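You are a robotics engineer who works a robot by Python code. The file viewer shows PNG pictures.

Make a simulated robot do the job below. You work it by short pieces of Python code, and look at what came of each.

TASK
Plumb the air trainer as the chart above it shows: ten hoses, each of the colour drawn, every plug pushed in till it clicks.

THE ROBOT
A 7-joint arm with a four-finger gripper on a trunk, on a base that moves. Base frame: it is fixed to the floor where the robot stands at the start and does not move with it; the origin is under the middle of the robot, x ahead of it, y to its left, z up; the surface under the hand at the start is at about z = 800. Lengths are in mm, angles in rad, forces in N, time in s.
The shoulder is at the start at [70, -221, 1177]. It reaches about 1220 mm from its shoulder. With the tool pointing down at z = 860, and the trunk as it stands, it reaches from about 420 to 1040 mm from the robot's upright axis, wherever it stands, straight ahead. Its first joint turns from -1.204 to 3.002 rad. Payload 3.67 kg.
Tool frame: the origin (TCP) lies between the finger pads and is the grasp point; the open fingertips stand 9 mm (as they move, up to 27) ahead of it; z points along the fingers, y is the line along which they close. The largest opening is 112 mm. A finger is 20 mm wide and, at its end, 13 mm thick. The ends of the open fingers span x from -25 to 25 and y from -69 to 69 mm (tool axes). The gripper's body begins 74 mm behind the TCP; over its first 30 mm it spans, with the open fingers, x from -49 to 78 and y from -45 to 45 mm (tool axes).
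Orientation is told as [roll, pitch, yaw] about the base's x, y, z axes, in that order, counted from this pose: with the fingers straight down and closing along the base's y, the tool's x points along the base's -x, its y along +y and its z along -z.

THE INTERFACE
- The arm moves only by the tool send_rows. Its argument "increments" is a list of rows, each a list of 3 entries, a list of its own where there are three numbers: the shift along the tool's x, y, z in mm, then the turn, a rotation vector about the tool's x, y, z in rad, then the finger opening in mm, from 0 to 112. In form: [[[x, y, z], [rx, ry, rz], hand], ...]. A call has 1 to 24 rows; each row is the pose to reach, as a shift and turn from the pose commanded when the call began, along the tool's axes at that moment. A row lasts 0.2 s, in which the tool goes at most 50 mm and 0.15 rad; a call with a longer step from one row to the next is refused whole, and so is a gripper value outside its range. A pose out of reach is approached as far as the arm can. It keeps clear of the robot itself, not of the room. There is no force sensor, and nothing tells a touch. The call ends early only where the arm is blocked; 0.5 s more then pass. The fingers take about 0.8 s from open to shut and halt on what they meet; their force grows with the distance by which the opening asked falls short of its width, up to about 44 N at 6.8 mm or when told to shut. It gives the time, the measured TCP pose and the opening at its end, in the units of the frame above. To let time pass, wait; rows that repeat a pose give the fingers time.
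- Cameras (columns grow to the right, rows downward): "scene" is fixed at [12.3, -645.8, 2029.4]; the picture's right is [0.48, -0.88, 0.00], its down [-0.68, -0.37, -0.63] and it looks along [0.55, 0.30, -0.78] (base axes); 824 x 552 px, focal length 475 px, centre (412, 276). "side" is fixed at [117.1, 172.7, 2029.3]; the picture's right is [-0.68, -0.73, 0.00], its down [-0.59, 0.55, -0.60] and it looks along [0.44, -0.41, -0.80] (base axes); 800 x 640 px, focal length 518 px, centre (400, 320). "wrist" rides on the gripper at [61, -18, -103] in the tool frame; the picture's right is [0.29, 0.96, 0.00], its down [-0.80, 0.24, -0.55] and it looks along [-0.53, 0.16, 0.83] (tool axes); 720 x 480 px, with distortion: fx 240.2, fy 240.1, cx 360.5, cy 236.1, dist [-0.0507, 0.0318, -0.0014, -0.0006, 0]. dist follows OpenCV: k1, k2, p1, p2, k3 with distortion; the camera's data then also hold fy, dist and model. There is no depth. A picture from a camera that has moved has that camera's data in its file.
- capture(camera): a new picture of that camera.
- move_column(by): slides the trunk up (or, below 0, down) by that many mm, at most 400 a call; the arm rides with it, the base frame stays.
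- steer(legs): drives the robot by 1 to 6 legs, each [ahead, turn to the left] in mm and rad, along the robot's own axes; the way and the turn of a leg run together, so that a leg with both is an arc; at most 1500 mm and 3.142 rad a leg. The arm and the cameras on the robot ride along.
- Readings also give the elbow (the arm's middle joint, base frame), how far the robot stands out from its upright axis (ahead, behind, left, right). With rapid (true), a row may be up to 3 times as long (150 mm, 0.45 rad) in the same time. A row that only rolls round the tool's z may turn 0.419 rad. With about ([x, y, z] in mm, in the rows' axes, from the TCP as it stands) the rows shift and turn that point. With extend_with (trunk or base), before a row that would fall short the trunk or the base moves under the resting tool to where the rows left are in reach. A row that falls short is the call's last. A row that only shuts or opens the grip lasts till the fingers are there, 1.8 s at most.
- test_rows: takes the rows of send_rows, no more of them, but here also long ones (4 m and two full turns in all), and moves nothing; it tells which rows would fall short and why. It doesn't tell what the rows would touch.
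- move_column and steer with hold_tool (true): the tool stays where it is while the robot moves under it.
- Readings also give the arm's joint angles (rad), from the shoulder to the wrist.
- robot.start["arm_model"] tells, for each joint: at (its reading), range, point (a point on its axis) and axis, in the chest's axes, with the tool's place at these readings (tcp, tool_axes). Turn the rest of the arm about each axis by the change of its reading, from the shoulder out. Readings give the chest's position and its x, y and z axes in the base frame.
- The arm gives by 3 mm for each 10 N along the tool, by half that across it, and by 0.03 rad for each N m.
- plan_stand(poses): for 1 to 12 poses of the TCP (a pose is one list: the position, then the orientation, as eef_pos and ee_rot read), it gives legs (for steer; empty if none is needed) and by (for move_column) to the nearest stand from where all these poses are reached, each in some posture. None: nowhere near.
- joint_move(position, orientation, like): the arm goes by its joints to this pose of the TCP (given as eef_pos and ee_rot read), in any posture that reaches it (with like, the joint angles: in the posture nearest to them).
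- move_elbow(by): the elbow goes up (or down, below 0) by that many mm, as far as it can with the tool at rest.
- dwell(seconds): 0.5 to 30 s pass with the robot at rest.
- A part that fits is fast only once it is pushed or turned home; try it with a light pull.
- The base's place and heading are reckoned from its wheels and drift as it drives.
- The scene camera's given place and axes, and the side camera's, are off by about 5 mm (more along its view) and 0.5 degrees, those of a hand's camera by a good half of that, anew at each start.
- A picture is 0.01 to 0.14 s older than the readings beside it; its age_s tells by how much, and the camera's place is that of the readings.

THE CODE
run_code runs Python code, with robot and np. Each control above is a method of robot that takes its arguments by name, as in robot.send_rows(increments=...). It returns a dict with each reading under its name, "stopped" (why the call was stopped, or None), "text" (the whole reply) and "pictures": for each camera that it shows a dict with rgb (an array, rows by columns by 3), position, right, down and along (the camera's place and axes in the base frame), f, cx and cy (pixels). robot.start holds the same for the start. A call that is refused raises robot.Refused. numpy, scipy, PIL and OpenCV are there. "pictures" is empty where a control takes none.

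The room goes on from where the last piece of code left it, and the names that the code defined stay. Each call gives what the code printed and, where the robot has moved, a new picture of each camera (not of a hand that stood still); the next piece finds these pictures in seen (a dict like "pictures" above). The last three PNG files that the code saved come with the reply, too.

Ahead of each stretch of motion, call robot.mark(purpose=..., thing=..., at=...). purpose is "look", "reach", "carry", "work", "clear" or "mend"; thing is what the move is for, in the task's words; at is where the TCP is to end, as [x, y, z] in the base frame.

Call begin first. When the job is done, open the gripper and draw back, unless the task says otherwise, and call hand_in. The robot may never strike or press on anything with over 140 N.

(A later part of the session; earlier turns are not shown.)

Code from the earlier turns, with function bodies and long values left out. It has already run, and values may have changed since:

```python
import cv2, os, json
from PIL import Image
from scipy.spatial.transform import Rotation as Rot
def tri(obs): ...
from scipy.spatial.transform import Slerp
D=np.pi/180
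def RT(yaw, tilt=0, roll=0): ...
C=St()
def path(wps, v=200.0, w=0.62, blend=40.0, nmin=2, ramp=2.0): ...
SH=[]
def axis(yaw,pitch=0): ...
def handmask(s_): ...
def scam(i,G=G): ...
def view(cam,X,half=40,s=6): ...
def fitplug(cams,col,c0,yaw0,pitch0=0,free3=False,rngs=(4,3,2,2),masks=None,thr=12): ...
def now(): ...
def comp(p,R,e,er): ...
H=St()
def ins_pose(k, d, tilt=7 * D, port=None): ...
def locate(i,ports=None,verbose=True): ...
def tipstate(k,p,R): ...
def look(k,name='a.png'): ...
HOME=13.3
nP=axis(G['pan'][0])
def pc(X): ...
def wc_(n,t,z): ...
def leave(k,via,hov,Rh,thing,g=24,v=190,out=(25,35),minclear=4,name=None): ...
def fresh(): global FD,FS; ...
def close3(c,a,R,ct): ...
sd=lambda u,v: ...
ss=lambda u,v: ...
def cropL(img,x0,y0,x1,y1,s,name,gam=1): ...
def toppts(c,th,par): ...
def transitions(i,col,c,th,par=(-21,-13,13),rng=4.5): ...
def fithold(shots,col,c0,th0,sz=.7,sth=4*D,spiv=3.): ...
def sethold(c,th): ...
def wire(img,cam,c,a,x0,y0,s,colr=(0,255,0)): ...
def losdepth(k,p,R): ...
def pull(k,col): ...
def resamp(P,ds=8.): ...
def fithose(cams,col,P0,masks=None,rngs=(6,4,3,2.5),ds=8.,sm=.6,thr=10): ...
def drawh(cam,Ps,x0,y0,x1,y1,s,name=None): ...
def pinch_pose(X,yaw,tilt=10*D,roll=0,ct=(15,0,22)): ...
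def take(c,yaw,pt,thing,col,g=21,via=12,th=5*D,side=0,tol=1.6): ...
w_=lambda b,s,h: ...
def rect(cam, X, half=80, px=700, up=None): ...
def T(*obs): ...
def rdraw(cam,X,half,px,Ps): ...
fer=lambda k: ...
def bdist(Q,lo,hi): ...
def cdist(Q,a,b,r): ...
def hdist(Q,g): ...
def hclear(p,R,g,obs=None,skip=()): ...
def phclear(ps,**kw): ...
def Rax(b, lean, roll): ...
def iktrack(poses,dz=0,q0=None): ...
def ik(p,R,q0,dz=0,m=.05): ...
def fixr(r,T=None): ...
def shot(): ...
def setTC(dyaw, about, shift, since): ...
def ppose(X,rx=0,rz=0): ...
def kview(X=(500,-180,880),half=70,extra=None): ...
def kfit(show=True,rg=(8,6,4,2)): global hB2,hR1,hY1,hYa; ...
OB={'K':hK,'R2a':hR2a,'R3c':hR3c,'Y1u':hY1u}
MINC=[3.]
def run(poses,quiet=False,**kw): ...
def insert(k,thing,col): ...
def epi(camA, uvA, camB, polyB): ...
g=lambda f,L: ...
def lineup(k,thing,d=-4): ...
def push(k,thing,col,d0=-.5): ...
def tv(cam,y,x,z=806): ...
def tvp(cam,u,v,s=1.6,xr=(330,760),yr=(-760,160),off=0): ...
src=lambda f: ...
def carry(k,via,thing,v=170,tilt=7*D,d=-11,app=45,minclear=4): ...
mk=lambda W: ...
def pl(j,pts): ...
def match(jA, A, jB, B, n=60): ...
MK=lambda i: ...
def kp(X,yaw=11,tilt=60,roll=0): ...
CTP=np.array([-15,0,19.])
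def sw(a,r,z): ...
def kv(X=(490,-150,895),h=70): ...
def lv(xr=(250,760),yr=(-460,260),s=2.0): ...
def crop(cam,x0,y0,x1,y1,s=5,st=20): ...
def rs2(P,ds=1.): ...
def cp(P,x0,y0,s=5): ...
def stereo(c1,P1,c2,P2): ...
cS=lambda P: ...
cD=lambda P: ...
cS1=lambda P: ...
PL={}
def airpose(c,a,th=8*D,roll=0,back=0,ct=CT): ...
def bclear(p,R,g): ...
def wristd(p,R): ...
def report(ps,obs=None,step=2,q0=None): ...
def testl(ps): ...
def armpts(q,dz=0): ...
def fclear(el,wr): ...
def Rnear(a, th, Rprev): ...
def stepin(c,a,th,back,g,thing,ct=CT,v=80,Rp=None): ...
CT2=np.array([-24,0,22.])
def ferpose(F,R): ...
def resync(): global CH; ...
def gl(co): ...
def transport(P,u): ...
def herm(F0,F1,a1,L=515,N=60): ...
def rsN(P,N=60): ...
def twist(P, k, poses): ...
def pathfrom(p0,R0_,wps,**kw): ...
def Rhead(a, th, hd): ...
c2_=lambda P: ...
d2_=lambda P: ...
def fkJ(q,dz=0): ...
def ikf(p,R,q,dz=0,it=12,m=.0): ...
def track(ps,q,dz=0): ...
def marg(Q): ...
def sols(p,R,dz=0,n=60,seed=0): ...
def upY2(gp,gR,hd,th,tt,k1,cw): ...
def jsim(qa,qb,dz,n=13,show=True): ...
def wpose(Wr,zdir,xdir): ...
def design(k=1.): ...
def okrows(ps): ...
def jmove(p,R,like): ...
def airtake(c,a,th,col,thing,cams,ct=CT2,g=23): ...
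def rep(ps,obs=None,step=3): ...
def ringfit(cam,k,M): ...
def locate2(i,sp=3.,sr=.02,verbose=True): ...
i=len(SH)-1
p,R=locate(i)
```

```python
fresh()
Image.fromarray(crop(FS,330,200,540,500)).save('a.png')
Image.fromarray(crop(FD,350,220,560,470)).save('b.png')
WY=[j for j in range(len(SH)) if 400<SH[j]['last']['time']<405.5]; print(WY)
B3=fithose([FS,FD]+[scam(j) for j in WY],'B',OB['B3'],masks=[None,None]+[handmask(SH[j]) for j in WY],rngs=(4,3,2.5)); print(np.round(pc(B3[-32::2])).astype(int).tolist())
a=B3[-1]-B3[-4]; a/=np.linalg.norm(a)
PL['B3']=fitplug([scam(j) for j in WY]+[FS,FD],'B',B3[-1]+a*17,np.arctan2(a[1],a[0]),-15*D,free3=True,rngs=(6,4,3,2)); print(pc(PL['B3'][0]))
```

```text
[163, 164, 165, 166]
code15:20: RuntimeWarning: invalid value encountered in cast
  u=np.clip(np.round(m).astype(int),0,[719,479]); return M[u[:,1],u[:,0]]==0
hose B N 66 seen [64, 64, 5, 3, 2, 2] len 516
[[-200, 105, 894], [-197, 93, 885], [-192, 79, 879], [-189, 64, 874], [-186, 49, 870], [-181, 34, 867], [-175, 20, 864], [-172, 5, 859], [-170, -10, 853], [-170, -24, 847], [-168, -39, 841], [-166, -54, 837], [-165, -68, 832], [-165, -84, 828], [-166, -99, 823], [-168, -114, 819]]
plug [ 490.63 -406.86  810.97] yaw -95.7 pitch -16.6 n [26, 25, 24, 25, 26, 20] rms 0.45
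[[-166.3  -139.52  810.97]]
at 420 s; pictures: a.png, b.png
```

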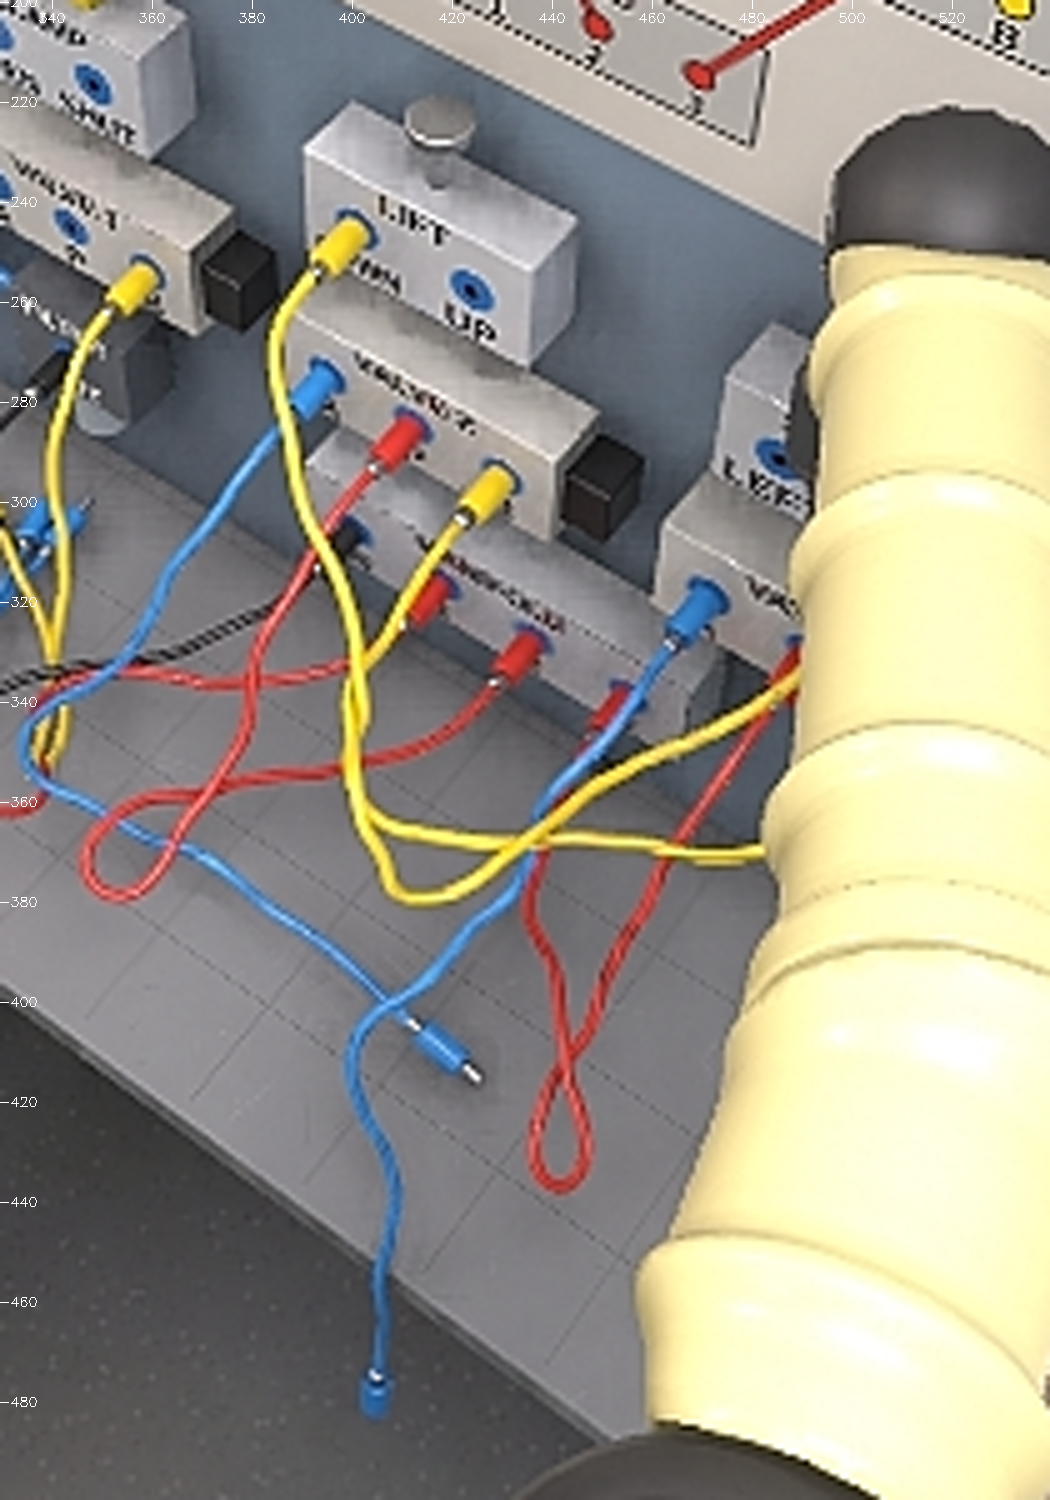

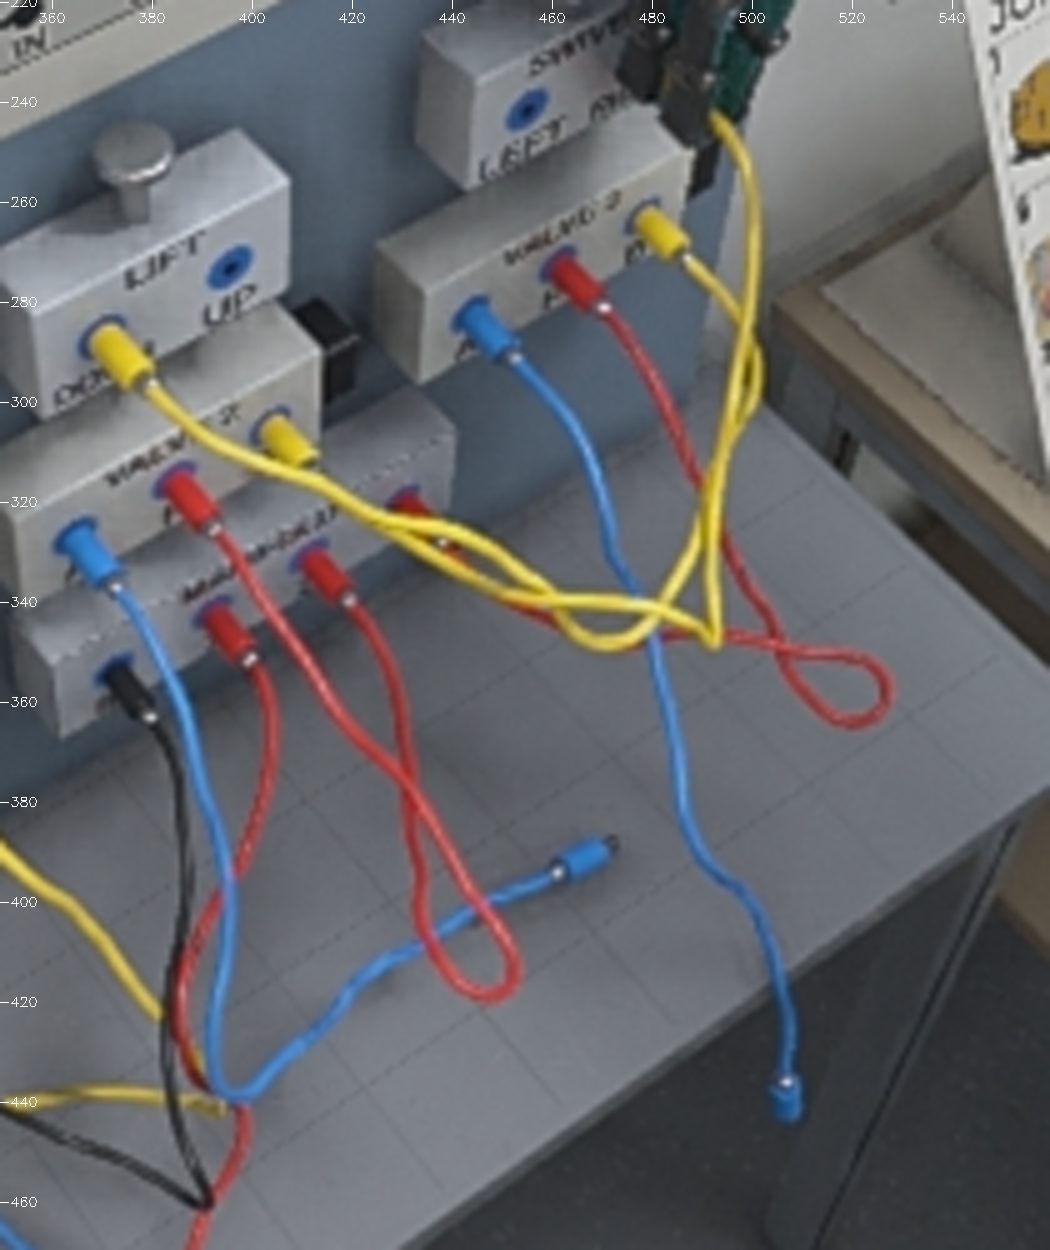

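```python
d3_=lambda P: cp(P,350,220); WR=scam(len(SH)-1); hmR=handmask(SH[-1])
Y2=stereo(FS,c2_([(465,522),(420,590),(385,645),(360,680),(362,720),(352,790),(375,850),(400,895),(440,897),(490,872),(545,822),(600,778),(690,740),(795,685)]),FD,d3_([(315,462),(370,510),(430,555),(500,590),(560,602),(640,603),(690,622),(715,642),(710,560),(715,480),(740,350),(752,230),(745,170)]))
Y2=fithose([FS,FD,WR],'Y',np.r_[Y2,[fer('RIGHT')]],masks=[None,None,hmR],rngs=(4,3)); print(np.round(pc(Y2[::5])).astype(int).tolist())
Y3=stereo(FS,c2_([(320,265),(280,325),(278,400),(300,500),(335,570),(352,650),(348,740),(360,800),(400,828),(480,843),(560,840),(680,852),(765,852)]),FD,d3_([(150,385),(210,445),(310,480),(400,520),(470,535),(545,595),(590,640),(630,640),(665,600),(700,530),(730,440),(757,380),(745,325)]))
Y3=fithose([FS,FD,WR],'Y',np.r_[Y3,[fer('3B')]],masks=[None,None,hmR],rngs=(4,3)); print(np.round(pc(Y3[::5])).astype(int).tolist())
R2=fithose([FS,FD],'R',OB['R2'],rngs=(6,4,3)); print(np.round(pc(R2[::5])).astype(int).tolist())
OB.update(Y2=Y2,Y3=Y3,R2=R2,B3=B3)
obs={k:v for k,v in OB.items() if k!='B3'}
for j in (-5,-7,-9,-11):
    X=B3[j]; b=B3[j+2]-B3[j-2]; b/=np.linalg.norm(b)
    for lean in (0,15):
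      for roll in (40,55,65):
        R=max((Rax(b,lean*D,s*roll*D) for s in(1,-1)),key=lambda R:R[:,2]@nP); p=X-R@CTP
        print(j,np.round(pc(X)),lean,roll,np.round(R[:,2],2),bclear(p,R,18),hclear(p,R,18,obs=obs),round(wristd(p,R)))
```

```text
hose Y N 66 seen [59, 64, 36] len 509
[[-35, -53, 1071], [-74, -60, 1079], [-112, -68, 1083], [-150, -77, 1093], [-181, -98, 1105], [-204, -123, 1101], [-209, -147, 1070], [-184, -169, 1065], [-161, -186, 1093], [-148, -202, 1128], [-127, -224, 1153], [-102, -246, 1175], [-73, -260, 1194], [-36, -264, 1201]]
hose Y N 67 seen [56, 61, 28] len 517
[[-33, 32, 1205], [-72, 25, 1194], [-98, 0, 1180], [-118, -24, 1156], [-132, -56, 1136], [-151, -79, 1110], [-178, -94, 1083], [-186, -127, 1069], [-172, -165, 1076], [-151, -198, 1082], [-129, -232, 1079], [-107, -263, 1078], [-81, -276, 1079], [-45, -284, 1073]]
hose R N 66 seen [65, 66] len 520
[[-35, 0, 1072], [-74, 1, 1062], [-110, -1, 1044], [-142, -6, 1023], [-173, -16, 1000], [-209, -15, 983], [-248, -12, 970], [-246, 16, 978], [-206, 9, 980], [-174, -13, 970], [-143, -35, 959], [-110, -56, 950], [-75, -74, 945], [-36, -81, 946]]
-5 [[-165.  -91.  825.]] 0 40 [ 0.67  0.09 -0.73] (3.0, 'tip', 'bench') (-9.0, 'bulge', 'B2') 621
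-5 [[-165.  -91.  825.]] 0 55 [ 0.84  0.   -0.55] (0.5, 'tip', 'bench') (7.4, 'body', 'B2') 616
-5 [[-165.  -91.  825.]] 0 65 [ 0.91 -0.06 -0.41] (-0.4, 'tip', 'bench') (20.2, 'body', 'B2') 625
-5 [[-165.  -91.  825.]] 15 40 [ 0.6  -0.16 -0.78] (4.7, 'tip', 'bench') (15.1, 'neck', 'R2') 621
-5 [[-165.  -91.  825.]] 15 55 [ 0.76 -0.24 -0.6 ] (1.7, 'tip', 'bench') (26.3, 'body', 'R2') 616
-5 [[-165.  -91.  825.]] 15 65 [ 0.83 -0.3  -0.47] (0.4, 'tip', 'bench') (37.4, 'body', 'R2') 624
-7 [[-165.  -76.  830.]] 0 40 [ 0.67  0.13 -0.73] (7.7, 'tip', 'bench') (-3.4, 'bulge', 'B2') 620
-7 [[-165.  -76.  830.]] 0 55 [ 0.83  0.05 -0.55] (5.2, 'tip', 'bench') (15.6, 'body', 'B2') 614
-7 [[-165.  -76.  830.]] 0 65 [ 0.91 -0.   -0.4 ] (4.3, 'tip', 'bench') (26.9, 'body', 'B2') 622
-7 [[-165.  -76.  830.]] 15 40 [ 0.61 -0.12 -0.78] (9.3, 'tip', 'bench') (6.8, 'neck', 'R2') 617
-7 [[-165.  -76.  830.]] 15 55 [ 0.77 -0.19 -0.61] (6.3, 'tip', 'bench') (17.4, 'body', 'R2') 611
-7 [[-165.  -76.  830.]] 15 65 [ 0.85 -0.25 -0.47] (5.0, 'tip', 'bench') (30.4, 'body', 'R2') 619
-9 [[-165.  -61.  835.]] 0 40 [ 0.65  0.18 -0.73] (12.2, 'tip', 'bench') (2.3, 'bulge', 'B2') 619
-9 [[-165.  -61.  835.]] 0 55 [ 0.83  0.12 -0.55] (9.7, 'tip', 'bench') (19.7, 'bulge', 'B2') 613
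-9 [[-165.  -61.  835.]] 0 65 [ 0.91  0.07 -0.4 ] (8.9, 'tip', 'bench') (32.5, 'body', 'B2') 620
-9 [[-165.  -61.  835.]] 15 40 [ 0.62 -0.07 -0.78] (13.9, 'tip', 'bench') (1.0, 'neck', 'R2') 613
-9 [[-165.  -61.  835.]] 15 55 [ 0.78 -0.13 -0.61] (10.9, 'tip', 'bench') (9.6, 'body', 'R2') 606
-9 [[-165.  -61.  835.]] 15 65 [ 0.87 -0.18 -0.47] (9.6, 'tip', 'bench') (25.5, 'body', 'R2') 613
-11 [[-167.  -46.  839.]] 0 40 [ 0.64  0.23 -0.73] (16.7, 'tip', 'bench') (8.6, 'cam', 'R2') 618
-11 [[-167.  -46.  839.]] 0 55 [ 0.82  0.18 -0.55] (14.2, 'tip', 'bench') (24.4, 'bulge', 'B2') 611
-11 [[-167.  -46.  839.]] 0 65 [ 0.91  0.13 -0.4 ] (13.3, 'tip', 'bench') (38.6, 'bulge', 'B2') 618
-11 [[-167.  -46.  839.]] 15 40 [ 0.62 -0.02 -0.78] (18.3, 'tip', 'bench') (-4.4, 'body', 'R2') 608
-11 [[-167.  -46.  839.]] 15 55 [ 0.79 -0.08 -0.61] (15.3, 'tip', 'bench') (2.0, 'body', 'R2') 601
-11 [[-167.  -46.  839.]] 15 65 [ 0.88 -0.12 -0.47] (14.0, 'tip', 'bench') (20.3, 'body', 'R2') 608
at 420 s; pictures: none, as the robot has not moved
```

```python
j=-9; X=B3[j].copy(); b=B3[j+2]-B3[j-2]; b/=np.linalg.norm(b)
gR=max((Rax(b,5*D,s*63*D) for s in(1,-1)),key=lambda R:R[:,2]@nP); gp=X-gR@CTP
def Rmix(Ra,Rb,u): return Slerp([0,1],Rot.from_matrix([Ra,Rb]))(u).as_matrix()
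Rv=RT(-75*D,0)
via=[(wc_(-200,-235,1265),RT(-30*D,5*D)),(wc_(-335,-130,1180),Rv),(wc_(-345,-70,1000),Rmix(Rv,gR,.5)),(gp-gR[:,2]*125,gR)]
hp=gp-gR[:,2]*55
ps=path([(C.p-nP*25+[0,0,35],C.R,24)]+[(q,R,24) for q,R in via]+[(hp,gR,24)],v=200); Q=rep(ps[2:],OB); okrows(ps)
```

```text
[ 533. -528. 1258.] [ 2.31  1.13  0.79  1.69  1.79  1.37 -2.45] 0.0 [  59. -683. 1524.] (39.0, 'tip', 'Y2') (428.4, 'tip', 'bench')
[ 433. -484. 1256.] [ 2.44  1.26  0.75  1.96  1.73  1.47 -1.95] 0.0 [  -1. -710. 1500.] (90.7, 'tip', 'Y2') (426.9, 'tip', 'bench')
[ 376. -427. 1216.] [ 2.44  1.29  0.71  2.13  1.71  1.45 -1.43] 0.0 [  -8. -715. 1489.] (106.9, 'tip', 'Y2') (388.7, 'tip', 'bench')
[ 327. -373. 1167.] [ 2.4   1.29  0.68  2.29  1.65  1.35 -0.93] 0.0 [  -6. -717. 1479.] (101.1, 'tip', 'Y2') (341.4, 'tip', 'bench')
[ 323. -335. 1060.] [ 2.19  1.34  0.59  2.43  1.04  1.01 -0.46] 0.0 [  -7. -724. 1435.] (98.1, 'knuckle', 'Y2') (236.0, 'tip', 'bench')
[ 337. -314.  973.] [1.79 1.27 0.64 2.42 0.2  0.93 0.23] 0.1 [  39. -713. 1389.] (51.1, 'tip', 'R2') (143.5, 'tip', 'bench')
[ 371. -314.  915.] [ 1.43  1.15  0.77  2.29 -0.38  1.14  0.74] 0.0 [  90. -688. 1321.] (49.5, 'tip', 'R2') (74.9, 'tip', 'bench')
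[ 438. -314.  872.] [ 1.37  1.03  0.82  2.1  -0.42  1.13  0.86] 0.0 [ 139. -656. 1296.] (39.6, 'tip', 'B3') (31.8, 'tip', 'bench')
rows 22 margin 0.06 max step 0.29 panel (55.5, 'tip', 'plugRIGHT', 0) hose (39.0, 'tip', 'Y2', 0) bench (31.8, 'tip', 'bench')
every row is in reach
at 420 s; pictures: scene, wrist, side
```

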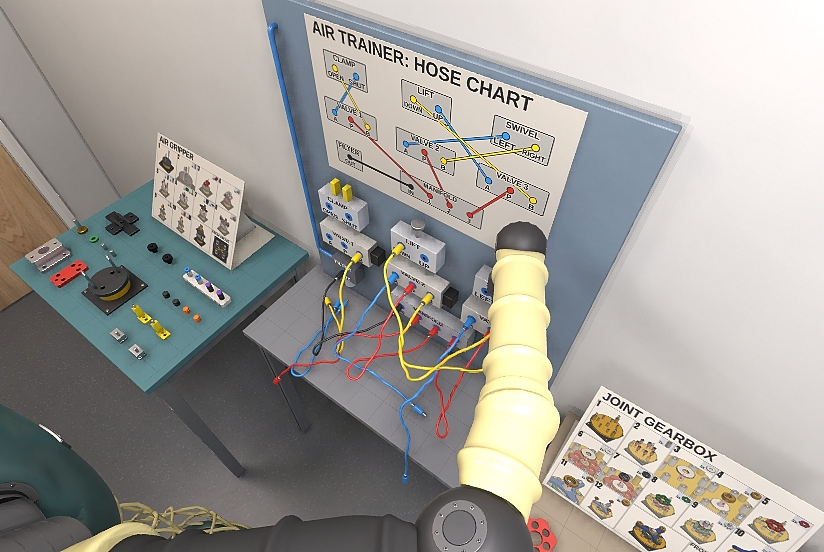

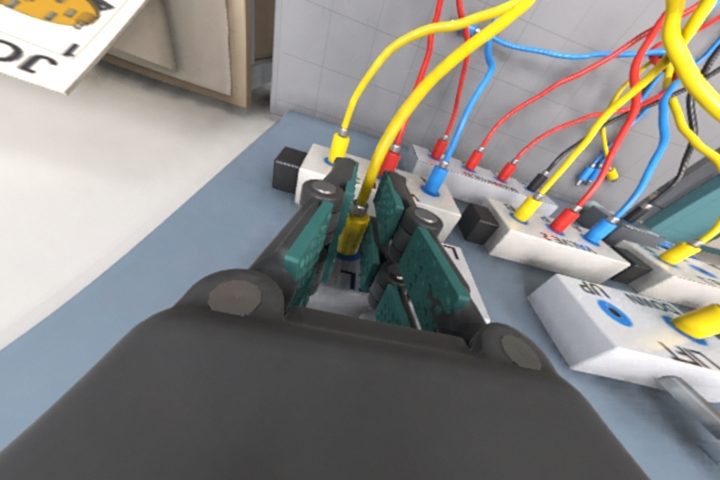

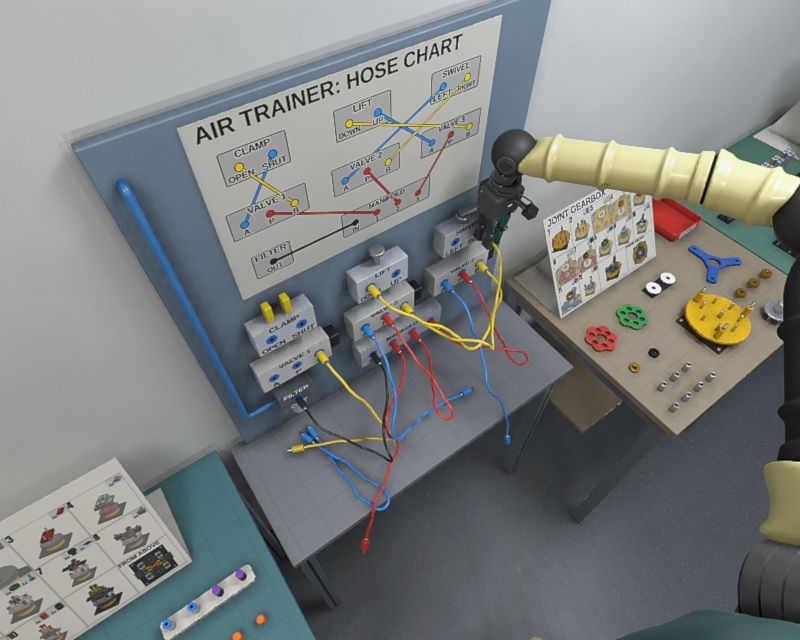

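```python
via=[(wc_(-200,-235,1265),RT(-30*D,5*D)),(wc_(-325,-130,1180),Rv),(wc_(-335,-70,985),Rmix(Rv,gR,.33)),(gp-gR[:,2]*120,gR)]
ps=path([(C.p-nP*25+[0,0,35],C.R,24)]+[(q,R,24) for q,R in via]+[(hp,gR,24)],v=190); Q=rep(ps[2:],OB,step=30)
assert okrows(ps) and phclear(ps[2:])[0]>20
leave('RIGHT',via,hp,gR,'blue hose',g=22)
WA=scam(len(SH)-1); fresh()
B3=fithose([FS,FD,WA],'B',B3,masks=[None,None,handmask(SH[-1])],rngs=(4,3,2.5)); OB['B3']=B3; print(B3[-9],X)
img,w,pj=rect(WA,X,90,800)
for u in pj(B3[-22:]): cv2.circle(img,(int(u[0]),int(u[1])),3,(0,255,0),-1)
Image.fromarray(img).save('a.png')
```

```text
[ 438. -314.  872.] [ 1.32  1.06  0.88  2.1  -0.42  1.11  0.83] 0.0 [ 128. -661. 1287.] (39.6, 'tip', 'B3') (31.8, 'tip', 'bench')
rows 25 margin 0.14 max step 0.23 panel (50.3, 'tip', 'plugRIGHT', 0) hose (36.5, 'tip', 'Y2', 0) bench (31.8, 'tip', 'bench')
every row is in reach
27 clearance (68.6, 'tip', 'top', 0)
t 426.4 pos [ 374.65 -313.18  907.6 ] err [-2.73  1.12 -1.02] rot err deg [0.25 0.23 0.21] gap 21.7 stopped None q [1.365, 1.166, 0.846, 2.269, -0.384, 1.117, 0.71] elbow [  82. -691. 1305.]
t 427.5 pos [ 438.26 -313.92  871.7 ] err [-0.01  0.51 -0.53] rot err deg [-0.14 -0.22  0.05] gap 21.7 stopped None q [1.318, 1.052, 0.881, 2.1, -0.424, 1.119, 0.829] elbow [ 128. -662. 1285.]
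hose B N 66 seen [64, 64, 22] len 518
[ 501.22 -329.79  836.56] [ 502.03 -329.14  834.56]
at 428 s; pictures: scene, wrist, side, a.png
```

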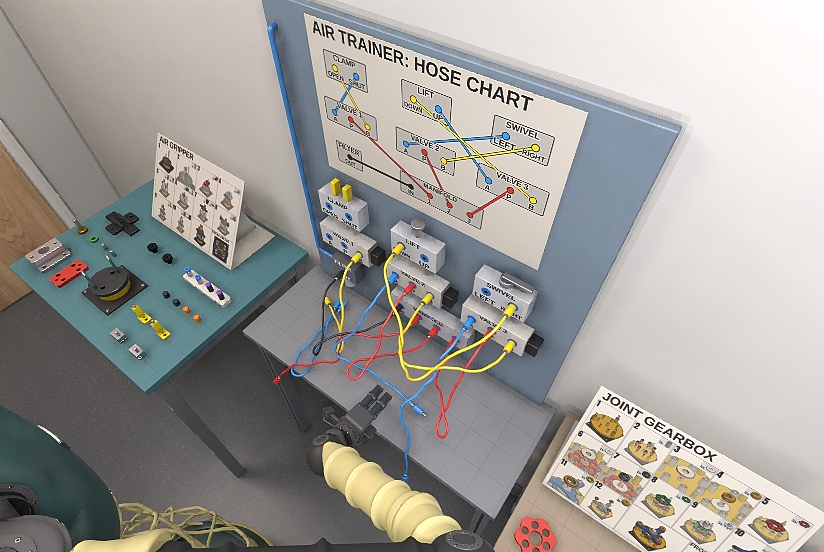

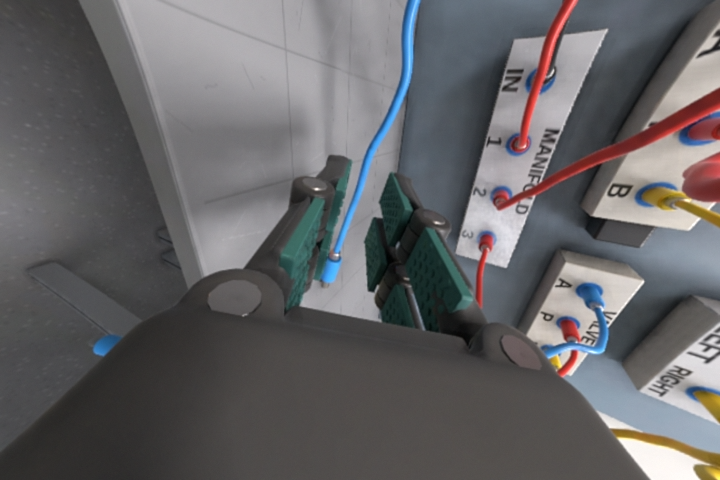

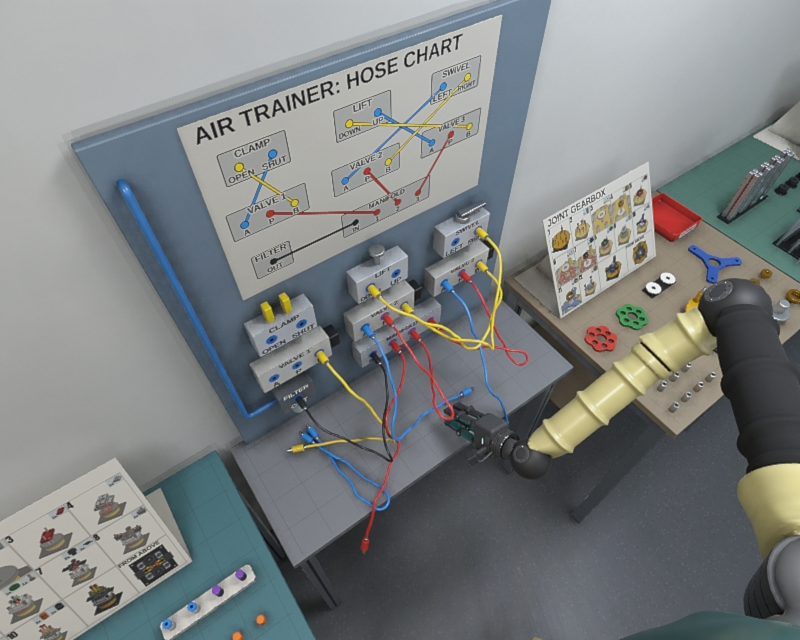

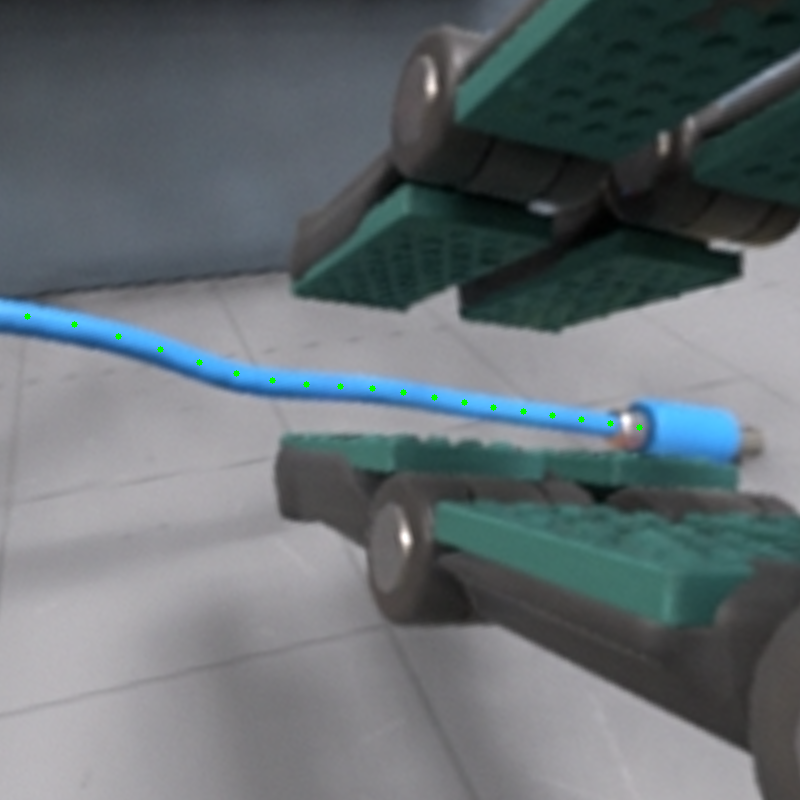

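```python
X=B3[-9].copy(); b=B3[-7]-B3[-13]; b/=np.linalg.norm(b); gR=Rnear(b,5*D,C.R); gp=X-gR@CTP
ps=path([(gp,gR,18)],v=110); print(min(bclear(*q) for q in ps),phclear(ps,obs=obs))
robot.mark(purpose='reach',thing='blue hose',at=gp.tolist())
run(ps); shot(); WB=scam(len(SH)-1)
Bf=fithose([FS,FD,WA,WB],'B',B3,masks=[None,None,handmask(SH[-2]),handmask(SH[-1])],rngs=(3,2.5)); p,R=now(); print(np.round((Bf[-15:-6]-p)@R,1))
img,w,pj=rect(WB,X,70,800)
for u in pj(Bf[-22:]): cv2.circle(img,(int(u[0]),int(u[1])),3,(0,255,0),-1)
Image.fromarray(img).save('a.png')
Lq=(Bf[-15:-6]-p)@R; assert np.abs(Lq[:,1]).max()<6 and Lq[-2,2]<23
run([(C.p,C.R,C.g-3.5),(C.p,C.R,1)]); shot()
Re=RT(-188*D,-58*D); kq=lambda n_,t_,z_,R: (wc_(n_,t_,z_)-R@CTP,R,1)
R_=C.R
ps=path([kq(-200,-52,846,R_),kq(-262,-22,846,Rmix(R_,Re,.12)),kq(-312,25,822,Rmix(R_,Re,.5)),kq(-322,55,768,Re)],v=150,w=.55); Q=rep(ps,obs,step=2); okrows(ps)
```

```text
(11.2, 'tip', 'bench') (36.0, 'bulge', 'B2', 3)
t 428.7 pos [ 486.06 -314.33  849.9 ] err [0.13 1.45 0.85] rot err deg [-0.02  0.14  0.25] gap 18.2 stopped None q [1.292, 1.0, 0.92, 1.97, -0.433, 1.023, 0.871] elbow [ 151. -643. 1276.]
hose B N 66 seen [64, 64, 22, 21] len 517
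[[ 32.7   1.2  13.9]
 [ 25.   -0.2  15.1]
 [ 17.2  -0.9  16.3]
 [  9.3  -0.9  17.5]
 [  1.4  -0.6  18.5]
 [ -6.5  -0.4  19.4]
 [-14.5  -0.4  20. ]
 [-22.4  -0.6  20.4]
 [-30.4  -0.9  20.5]]
t 429.6 pos [ 485.37 -316.44  849.2 ] err [-0.56 -0.66  0.15] rot err deg [0.09 0.07 0.17] gap 5.3 stopped None q [1.292, 1.0, 0.92, 1.969, -0.435, 1.021, 0.873] elbow [ 148. -644. 1279.]
[ 452. -300.  858.] [ 1.28  1.02  0.91  2.05 -0.44  1.09  0.85] 0.0 [ 141. -650. 1273.] (38.8, 'body', 'R2') (27.7, 'tip', 'bench')
[ 406. -269.  859.] [ 1.21  1.    0.94  2.14 -0.45  1.23  0.95] 0.0 [ 139. -646. 1251.] (58.2, 'prox', 'R2') (27.2, 'tip', 'bench')
[ 382. -246.  853.] [ 1.13  0.97  1.    2.17 -0.44  1.32  1.11] 0.0 [ 141. -636. 1225.] (75.9, 'prox', 'R2') (19.3, 'tip', 'bench')
[ 366. -226.  845.] [ 1.05  0.94  1.06  2.18 -0.43  1.39  1.28] 0.0 [ 142. -624. 1198.] (95.2, 'tip', 'R1') (27.2, 'tip', 'bench')
[ 357. -212.  833.] [ 0.98  0.91  1.12  2.17 -0.42  1.43  1.46] 0.0 [ 139. -614. 1174.] (90.4, 'tip', 'R1') (31.3, 'tip', 'bench')
[ 355. -204.  817.] [ 0.92  0.89  1.18  2.14 -0.41  1.44  1.65] 0.0 [ 134. -607. 1153.] (86.6, 'tip', 'R1') (25.8, 'tip', 'bench')
[ 354. -197.  801.] [ 0.86  0.87  1.24  2.12 -0.39  1.43  1.83] 0.0 [ 127. -600. 1134.] (83.9, 'tip', 'R1') (18.8, 'tip', 'bench')
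[ 354. -193.  791.] [ 0.82  0.86  1.28  2.1  -0.38  1.43  1.95] 0.0 [ 121. -595. 1122.] (82.8, 'tip', 'R1') (17.4, 'tip', 'bench')
rows 16 margin 0.33 max step 0.09 panel (153.7, 'tip', 'plugM1', 0) hose (38.8, 'body', 'R2', 1) bench (17.1, 'tip', 'bench')
every row is in reach
at 430 s; pictures: scene, wrist, side, a.png
```

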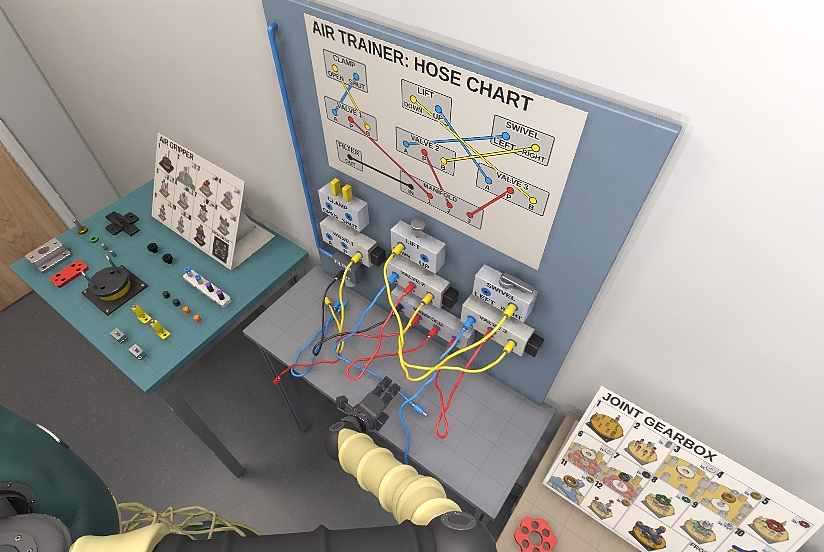

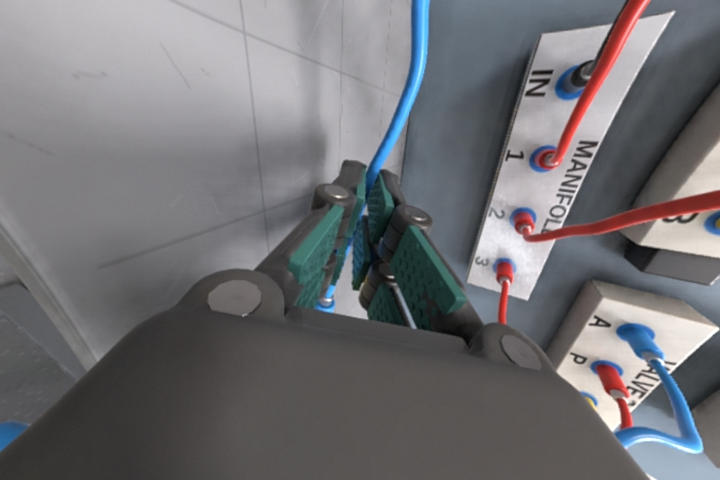

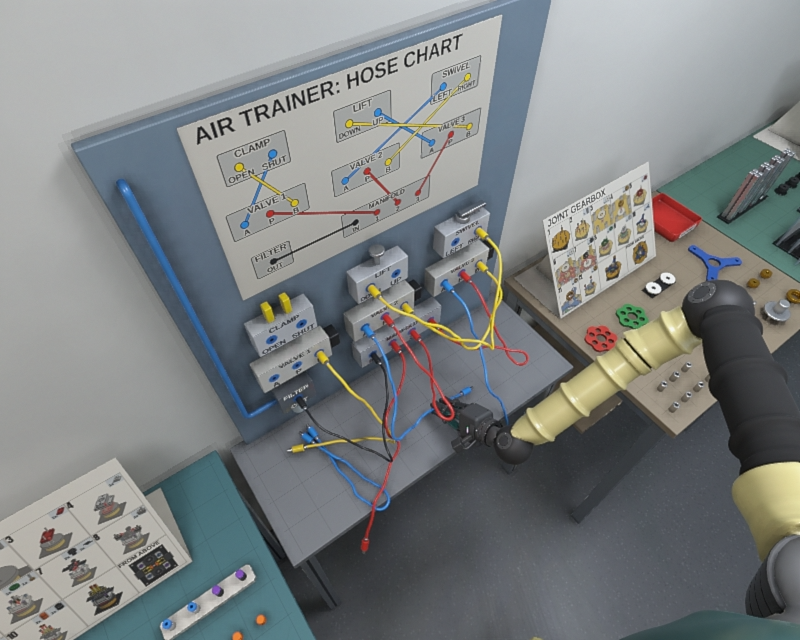

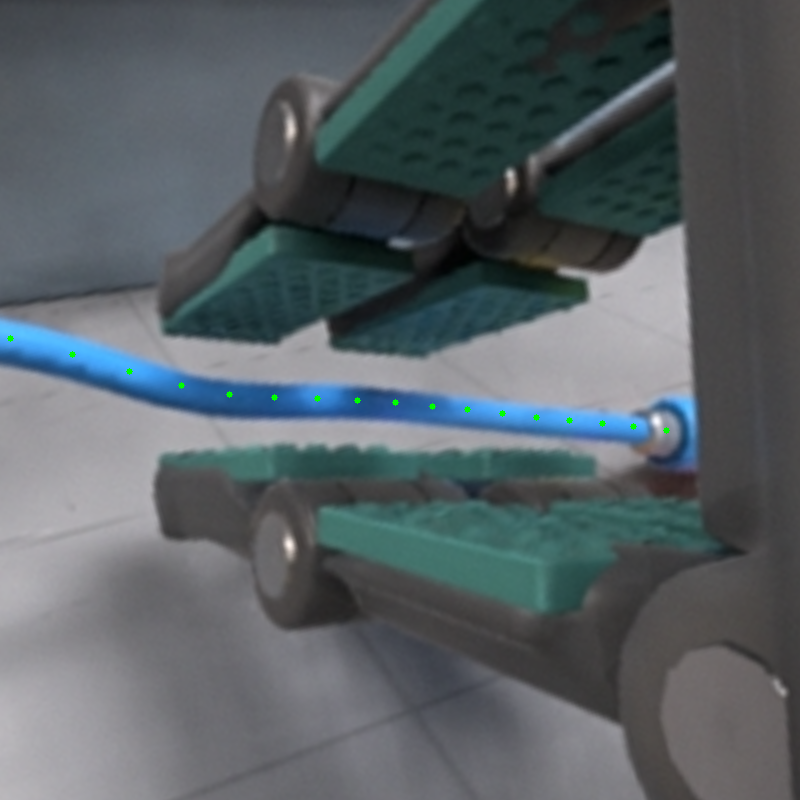

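```python
robot.mark(purpose='carry',thing='blue hose',at=ps[-1][0].tolist())
run(ps); shot(); fresh()
Image.fromarray(np.hstack([crop(FS,260,250,460,490,4),crop(FD,320,290,520,530,4)])).save('a.png')
```

```text
t 433.4 pos [ 351.47 -191.77  792.1 ] err [-2.09  0.77  1.31] rot err deg [ 0.08 -0.05  0.32] gap 5.3 stopped None q [0.822, 0.862, 1.272, 2.098, -0.387, 1.426, 1.957] elbow [ 118. -597. 1122.]
at 434 s; pictures: scene, wrist, side, a.png
```

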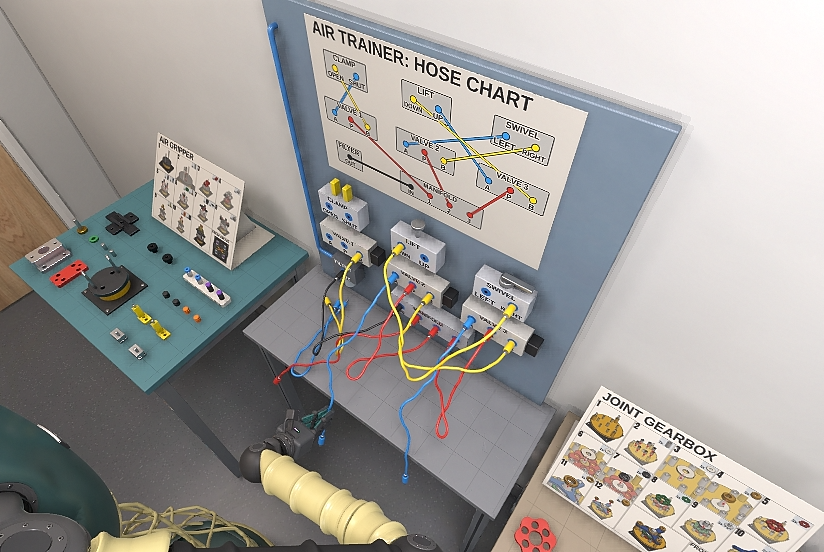

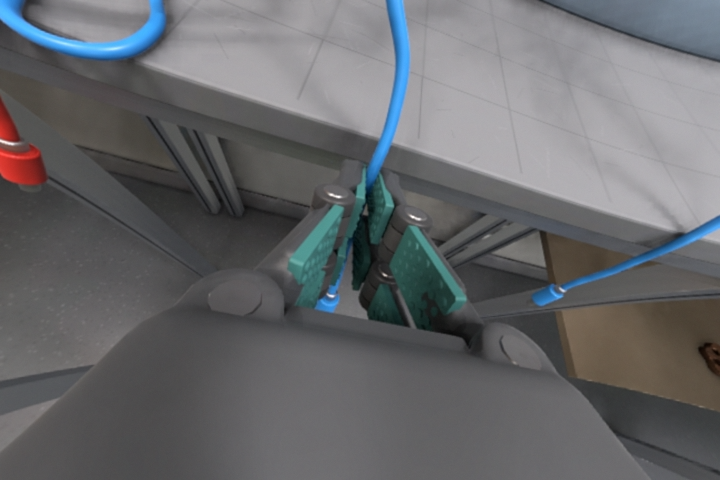

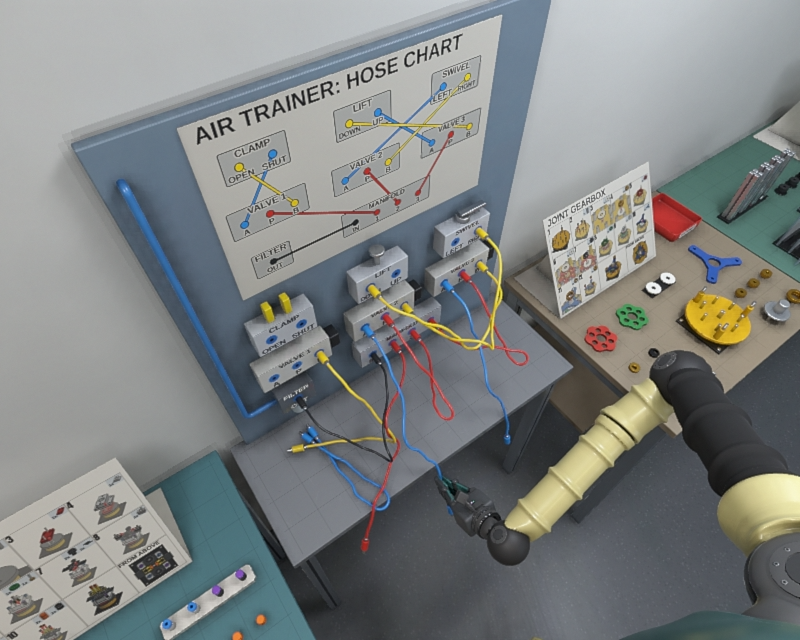

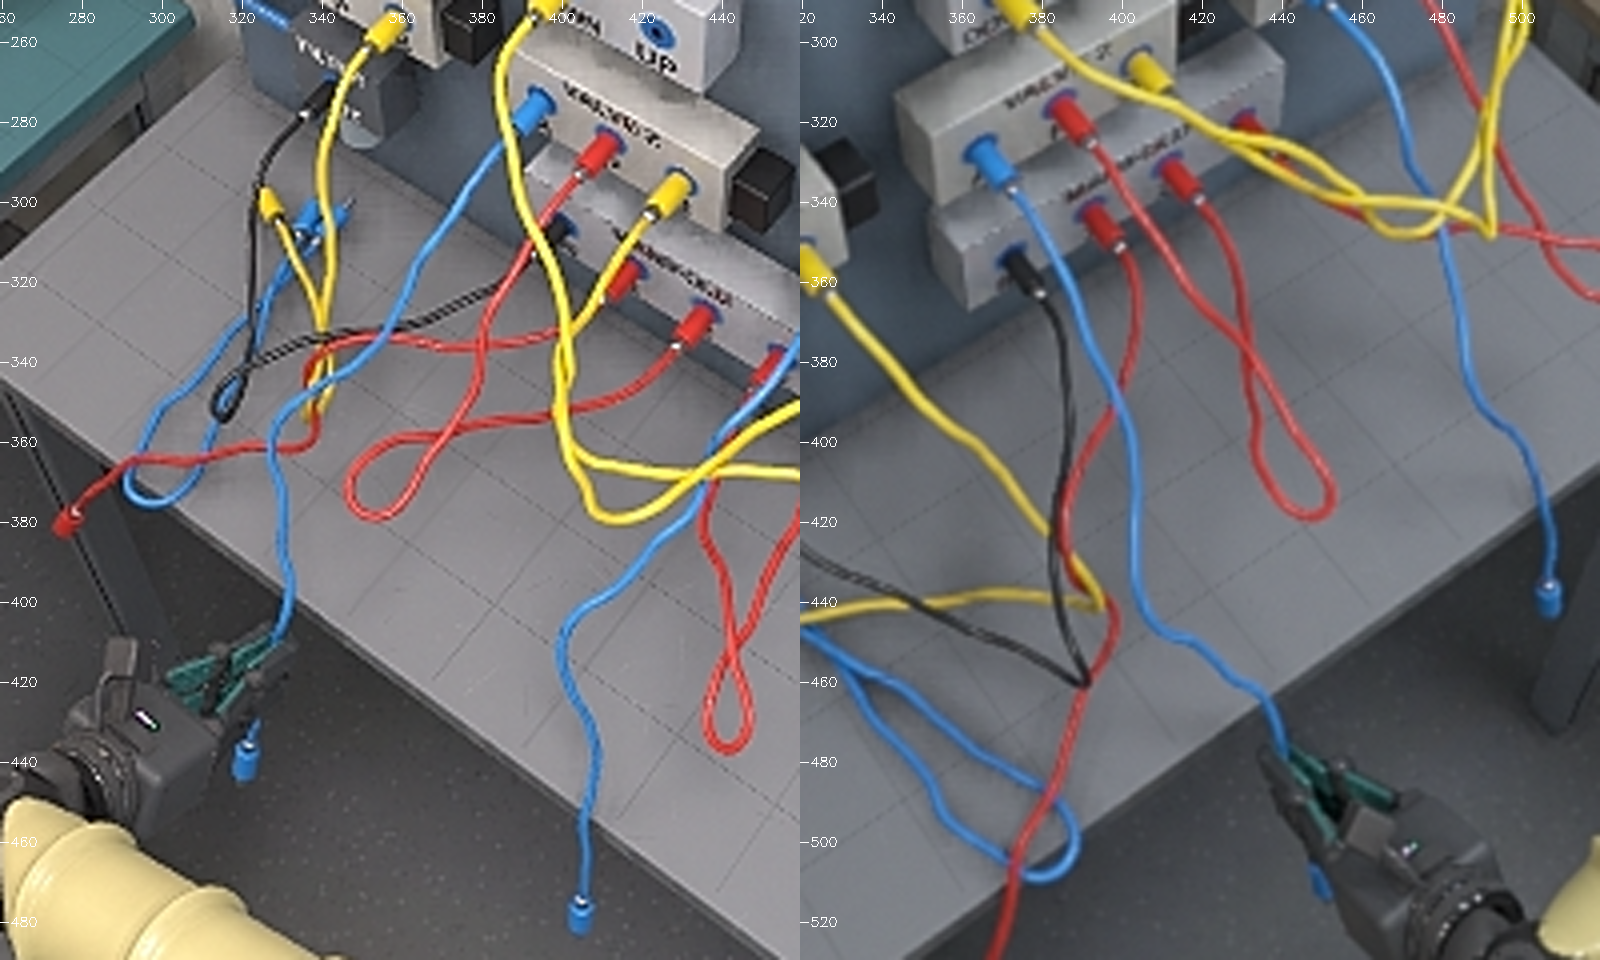

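```python
Rh=RT(-188*D,-60*D); cE=wc_(-335,45,705); hp=cE-Rh@CT2-Rh[:,2]*58
ps=[(C.p,C.R,16)]+[(p,R,max(g,24)) for p,R,g in path([(C.p-C.R[:,2]*40+[0,0,-12],C.R,28),(hp,Rh,30)],v=130,blend=25)]
robot.mark(purpose='reach',thing='blue hose plug',at=(cE-Rh@CT2).tolist())
run(ps); shot(); fresh(); WA=scam(len(SH)-1)
Image.fromarray(np.hstack([crop(FS,280,370,380,470,6),crop(FD,400,440,500,540,6)])).save('a.png')
```

```text
t 435.7 pos [ 289.07 -192.72  766.  ] err [-1.66  1.2   0.22] rot err deg [-0.08  0.02 -0.09] gap 29.2 stopped None q [0.744, 0.855, 1.21, 2.108, -0.524, 1.511, 2.018] elbow [ 101. -591. 1103.]
at 436 s; pictures: scene, wrist, side, a.png
```

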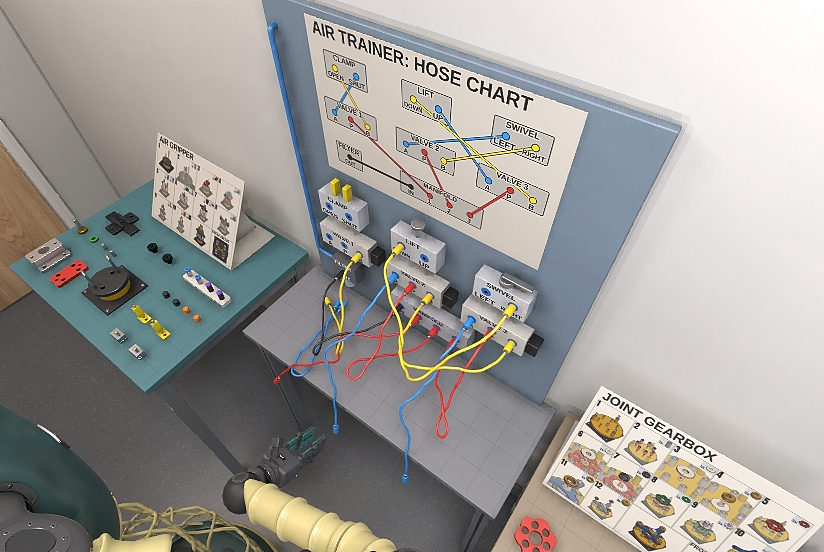

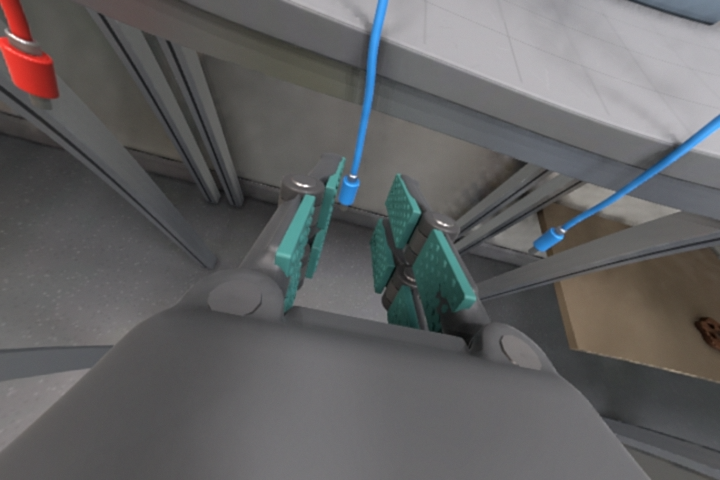

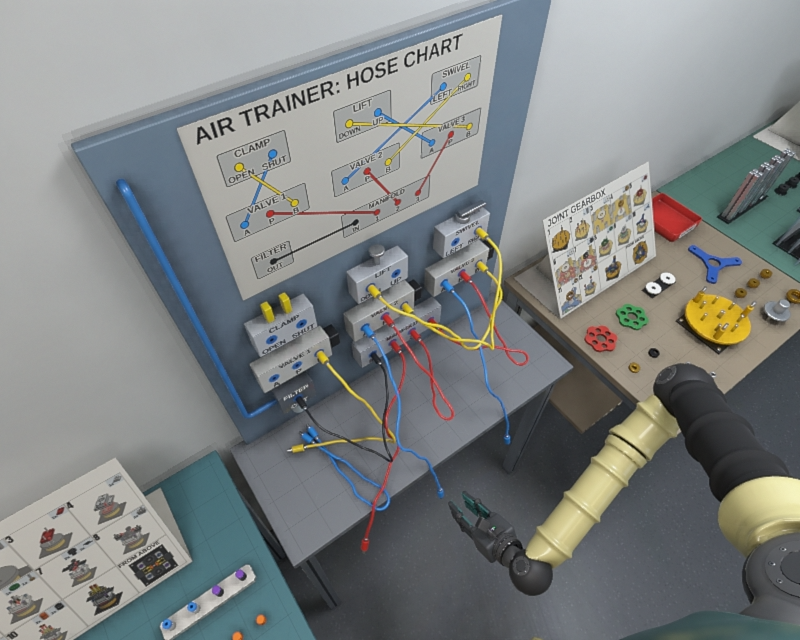

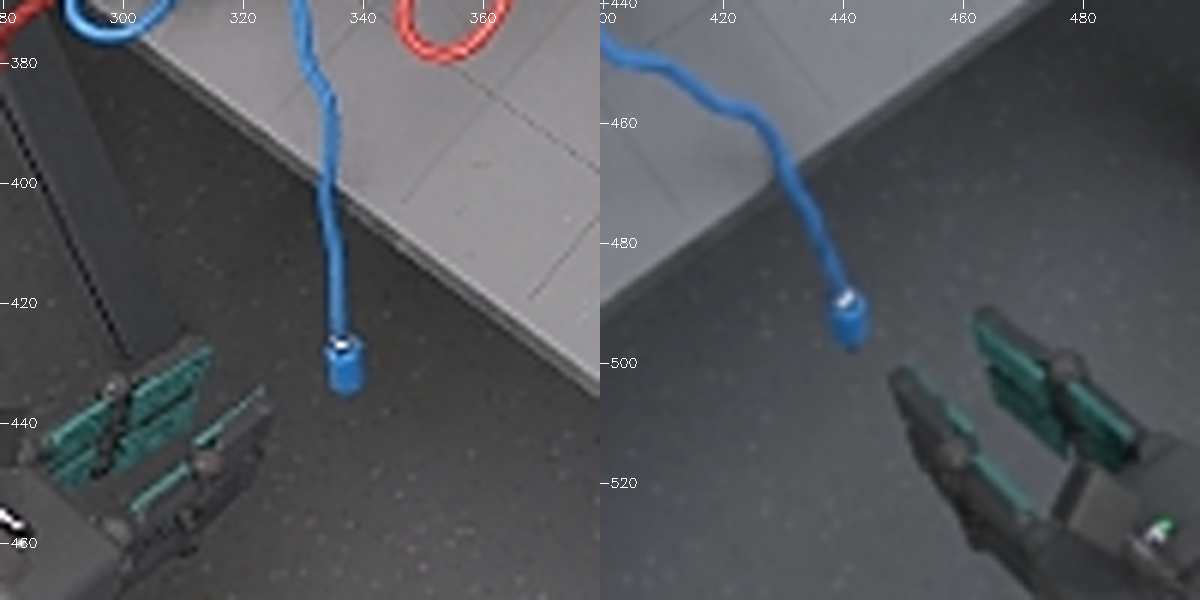

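```python
X,e=tri([(WA,(349,191)),(FS,(336.5,430)),(FD,(441,493))]); print(X,e,pc(X))
c1,y1,p1=fitplug([WA,FS,FD],'B',X,175*D,-76*D,free3=True,rngs=(4,3,2)); a1=axis(y1,p1)
gR=Rhead(a1,6*D,-8*D); print(bclear(c1-gR@CT2,gR,23))
WB=stepin(c1,a1,6*D,26,27,'blue hose plug',ct=CT2,v=110,Rp=gR)
c2,y2,p2=fitplug([WB],'B',c1,y1,p1,free3=True,rngs=(4,3,2))
c2,y2,p2=fitplug([WA,WB],'B',c2,y2,p2,free3=True,rngs=(3,3,2))
img,w=view(WB,c2,55,8); wire(img,WB,c2,axis(y2,p2),*w); Image.fromarray(img).save('a.png')
```

```text
[ 373.38 -204.54  678.87] [np.float64(3.054620339891462), np.float64(2.523234712789909), np.float64(2.2581685949245305)] [[-308.95   45.76  678.87]]
plug [ 375.43 -206.98  675.38] yaw 176.6 pitch -78.9 n [1, 23, 25] rms 0.46
(49.5, 'tip', 'bench')
clear (348.6, 'tip', 'plugIN', 4) (52.8, 'tip', 'bench')
t 437.5 pos [ 338.4  -200.92  713.6 ] err [0.58 0.69 1.58] rot err deg [ 0.15  0.19 -0.21] gap 27.2 stopped None q [0.696, 0.763, 1.206, 1.855, -0.737, 1.522, 2.138] elbow [ 107. -559. 1066.]
plug [ 377.06 -208.41  681.59] yaw 192.9 pitch -78.2 n [26] rms 0.11
plug [ 376.72 -208.32  681.9 ] yaw 194.1 pitch -78.6 n [1, 25] rms 0.28
at 437 s; pictures: scene, wrist, side, a.png
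```

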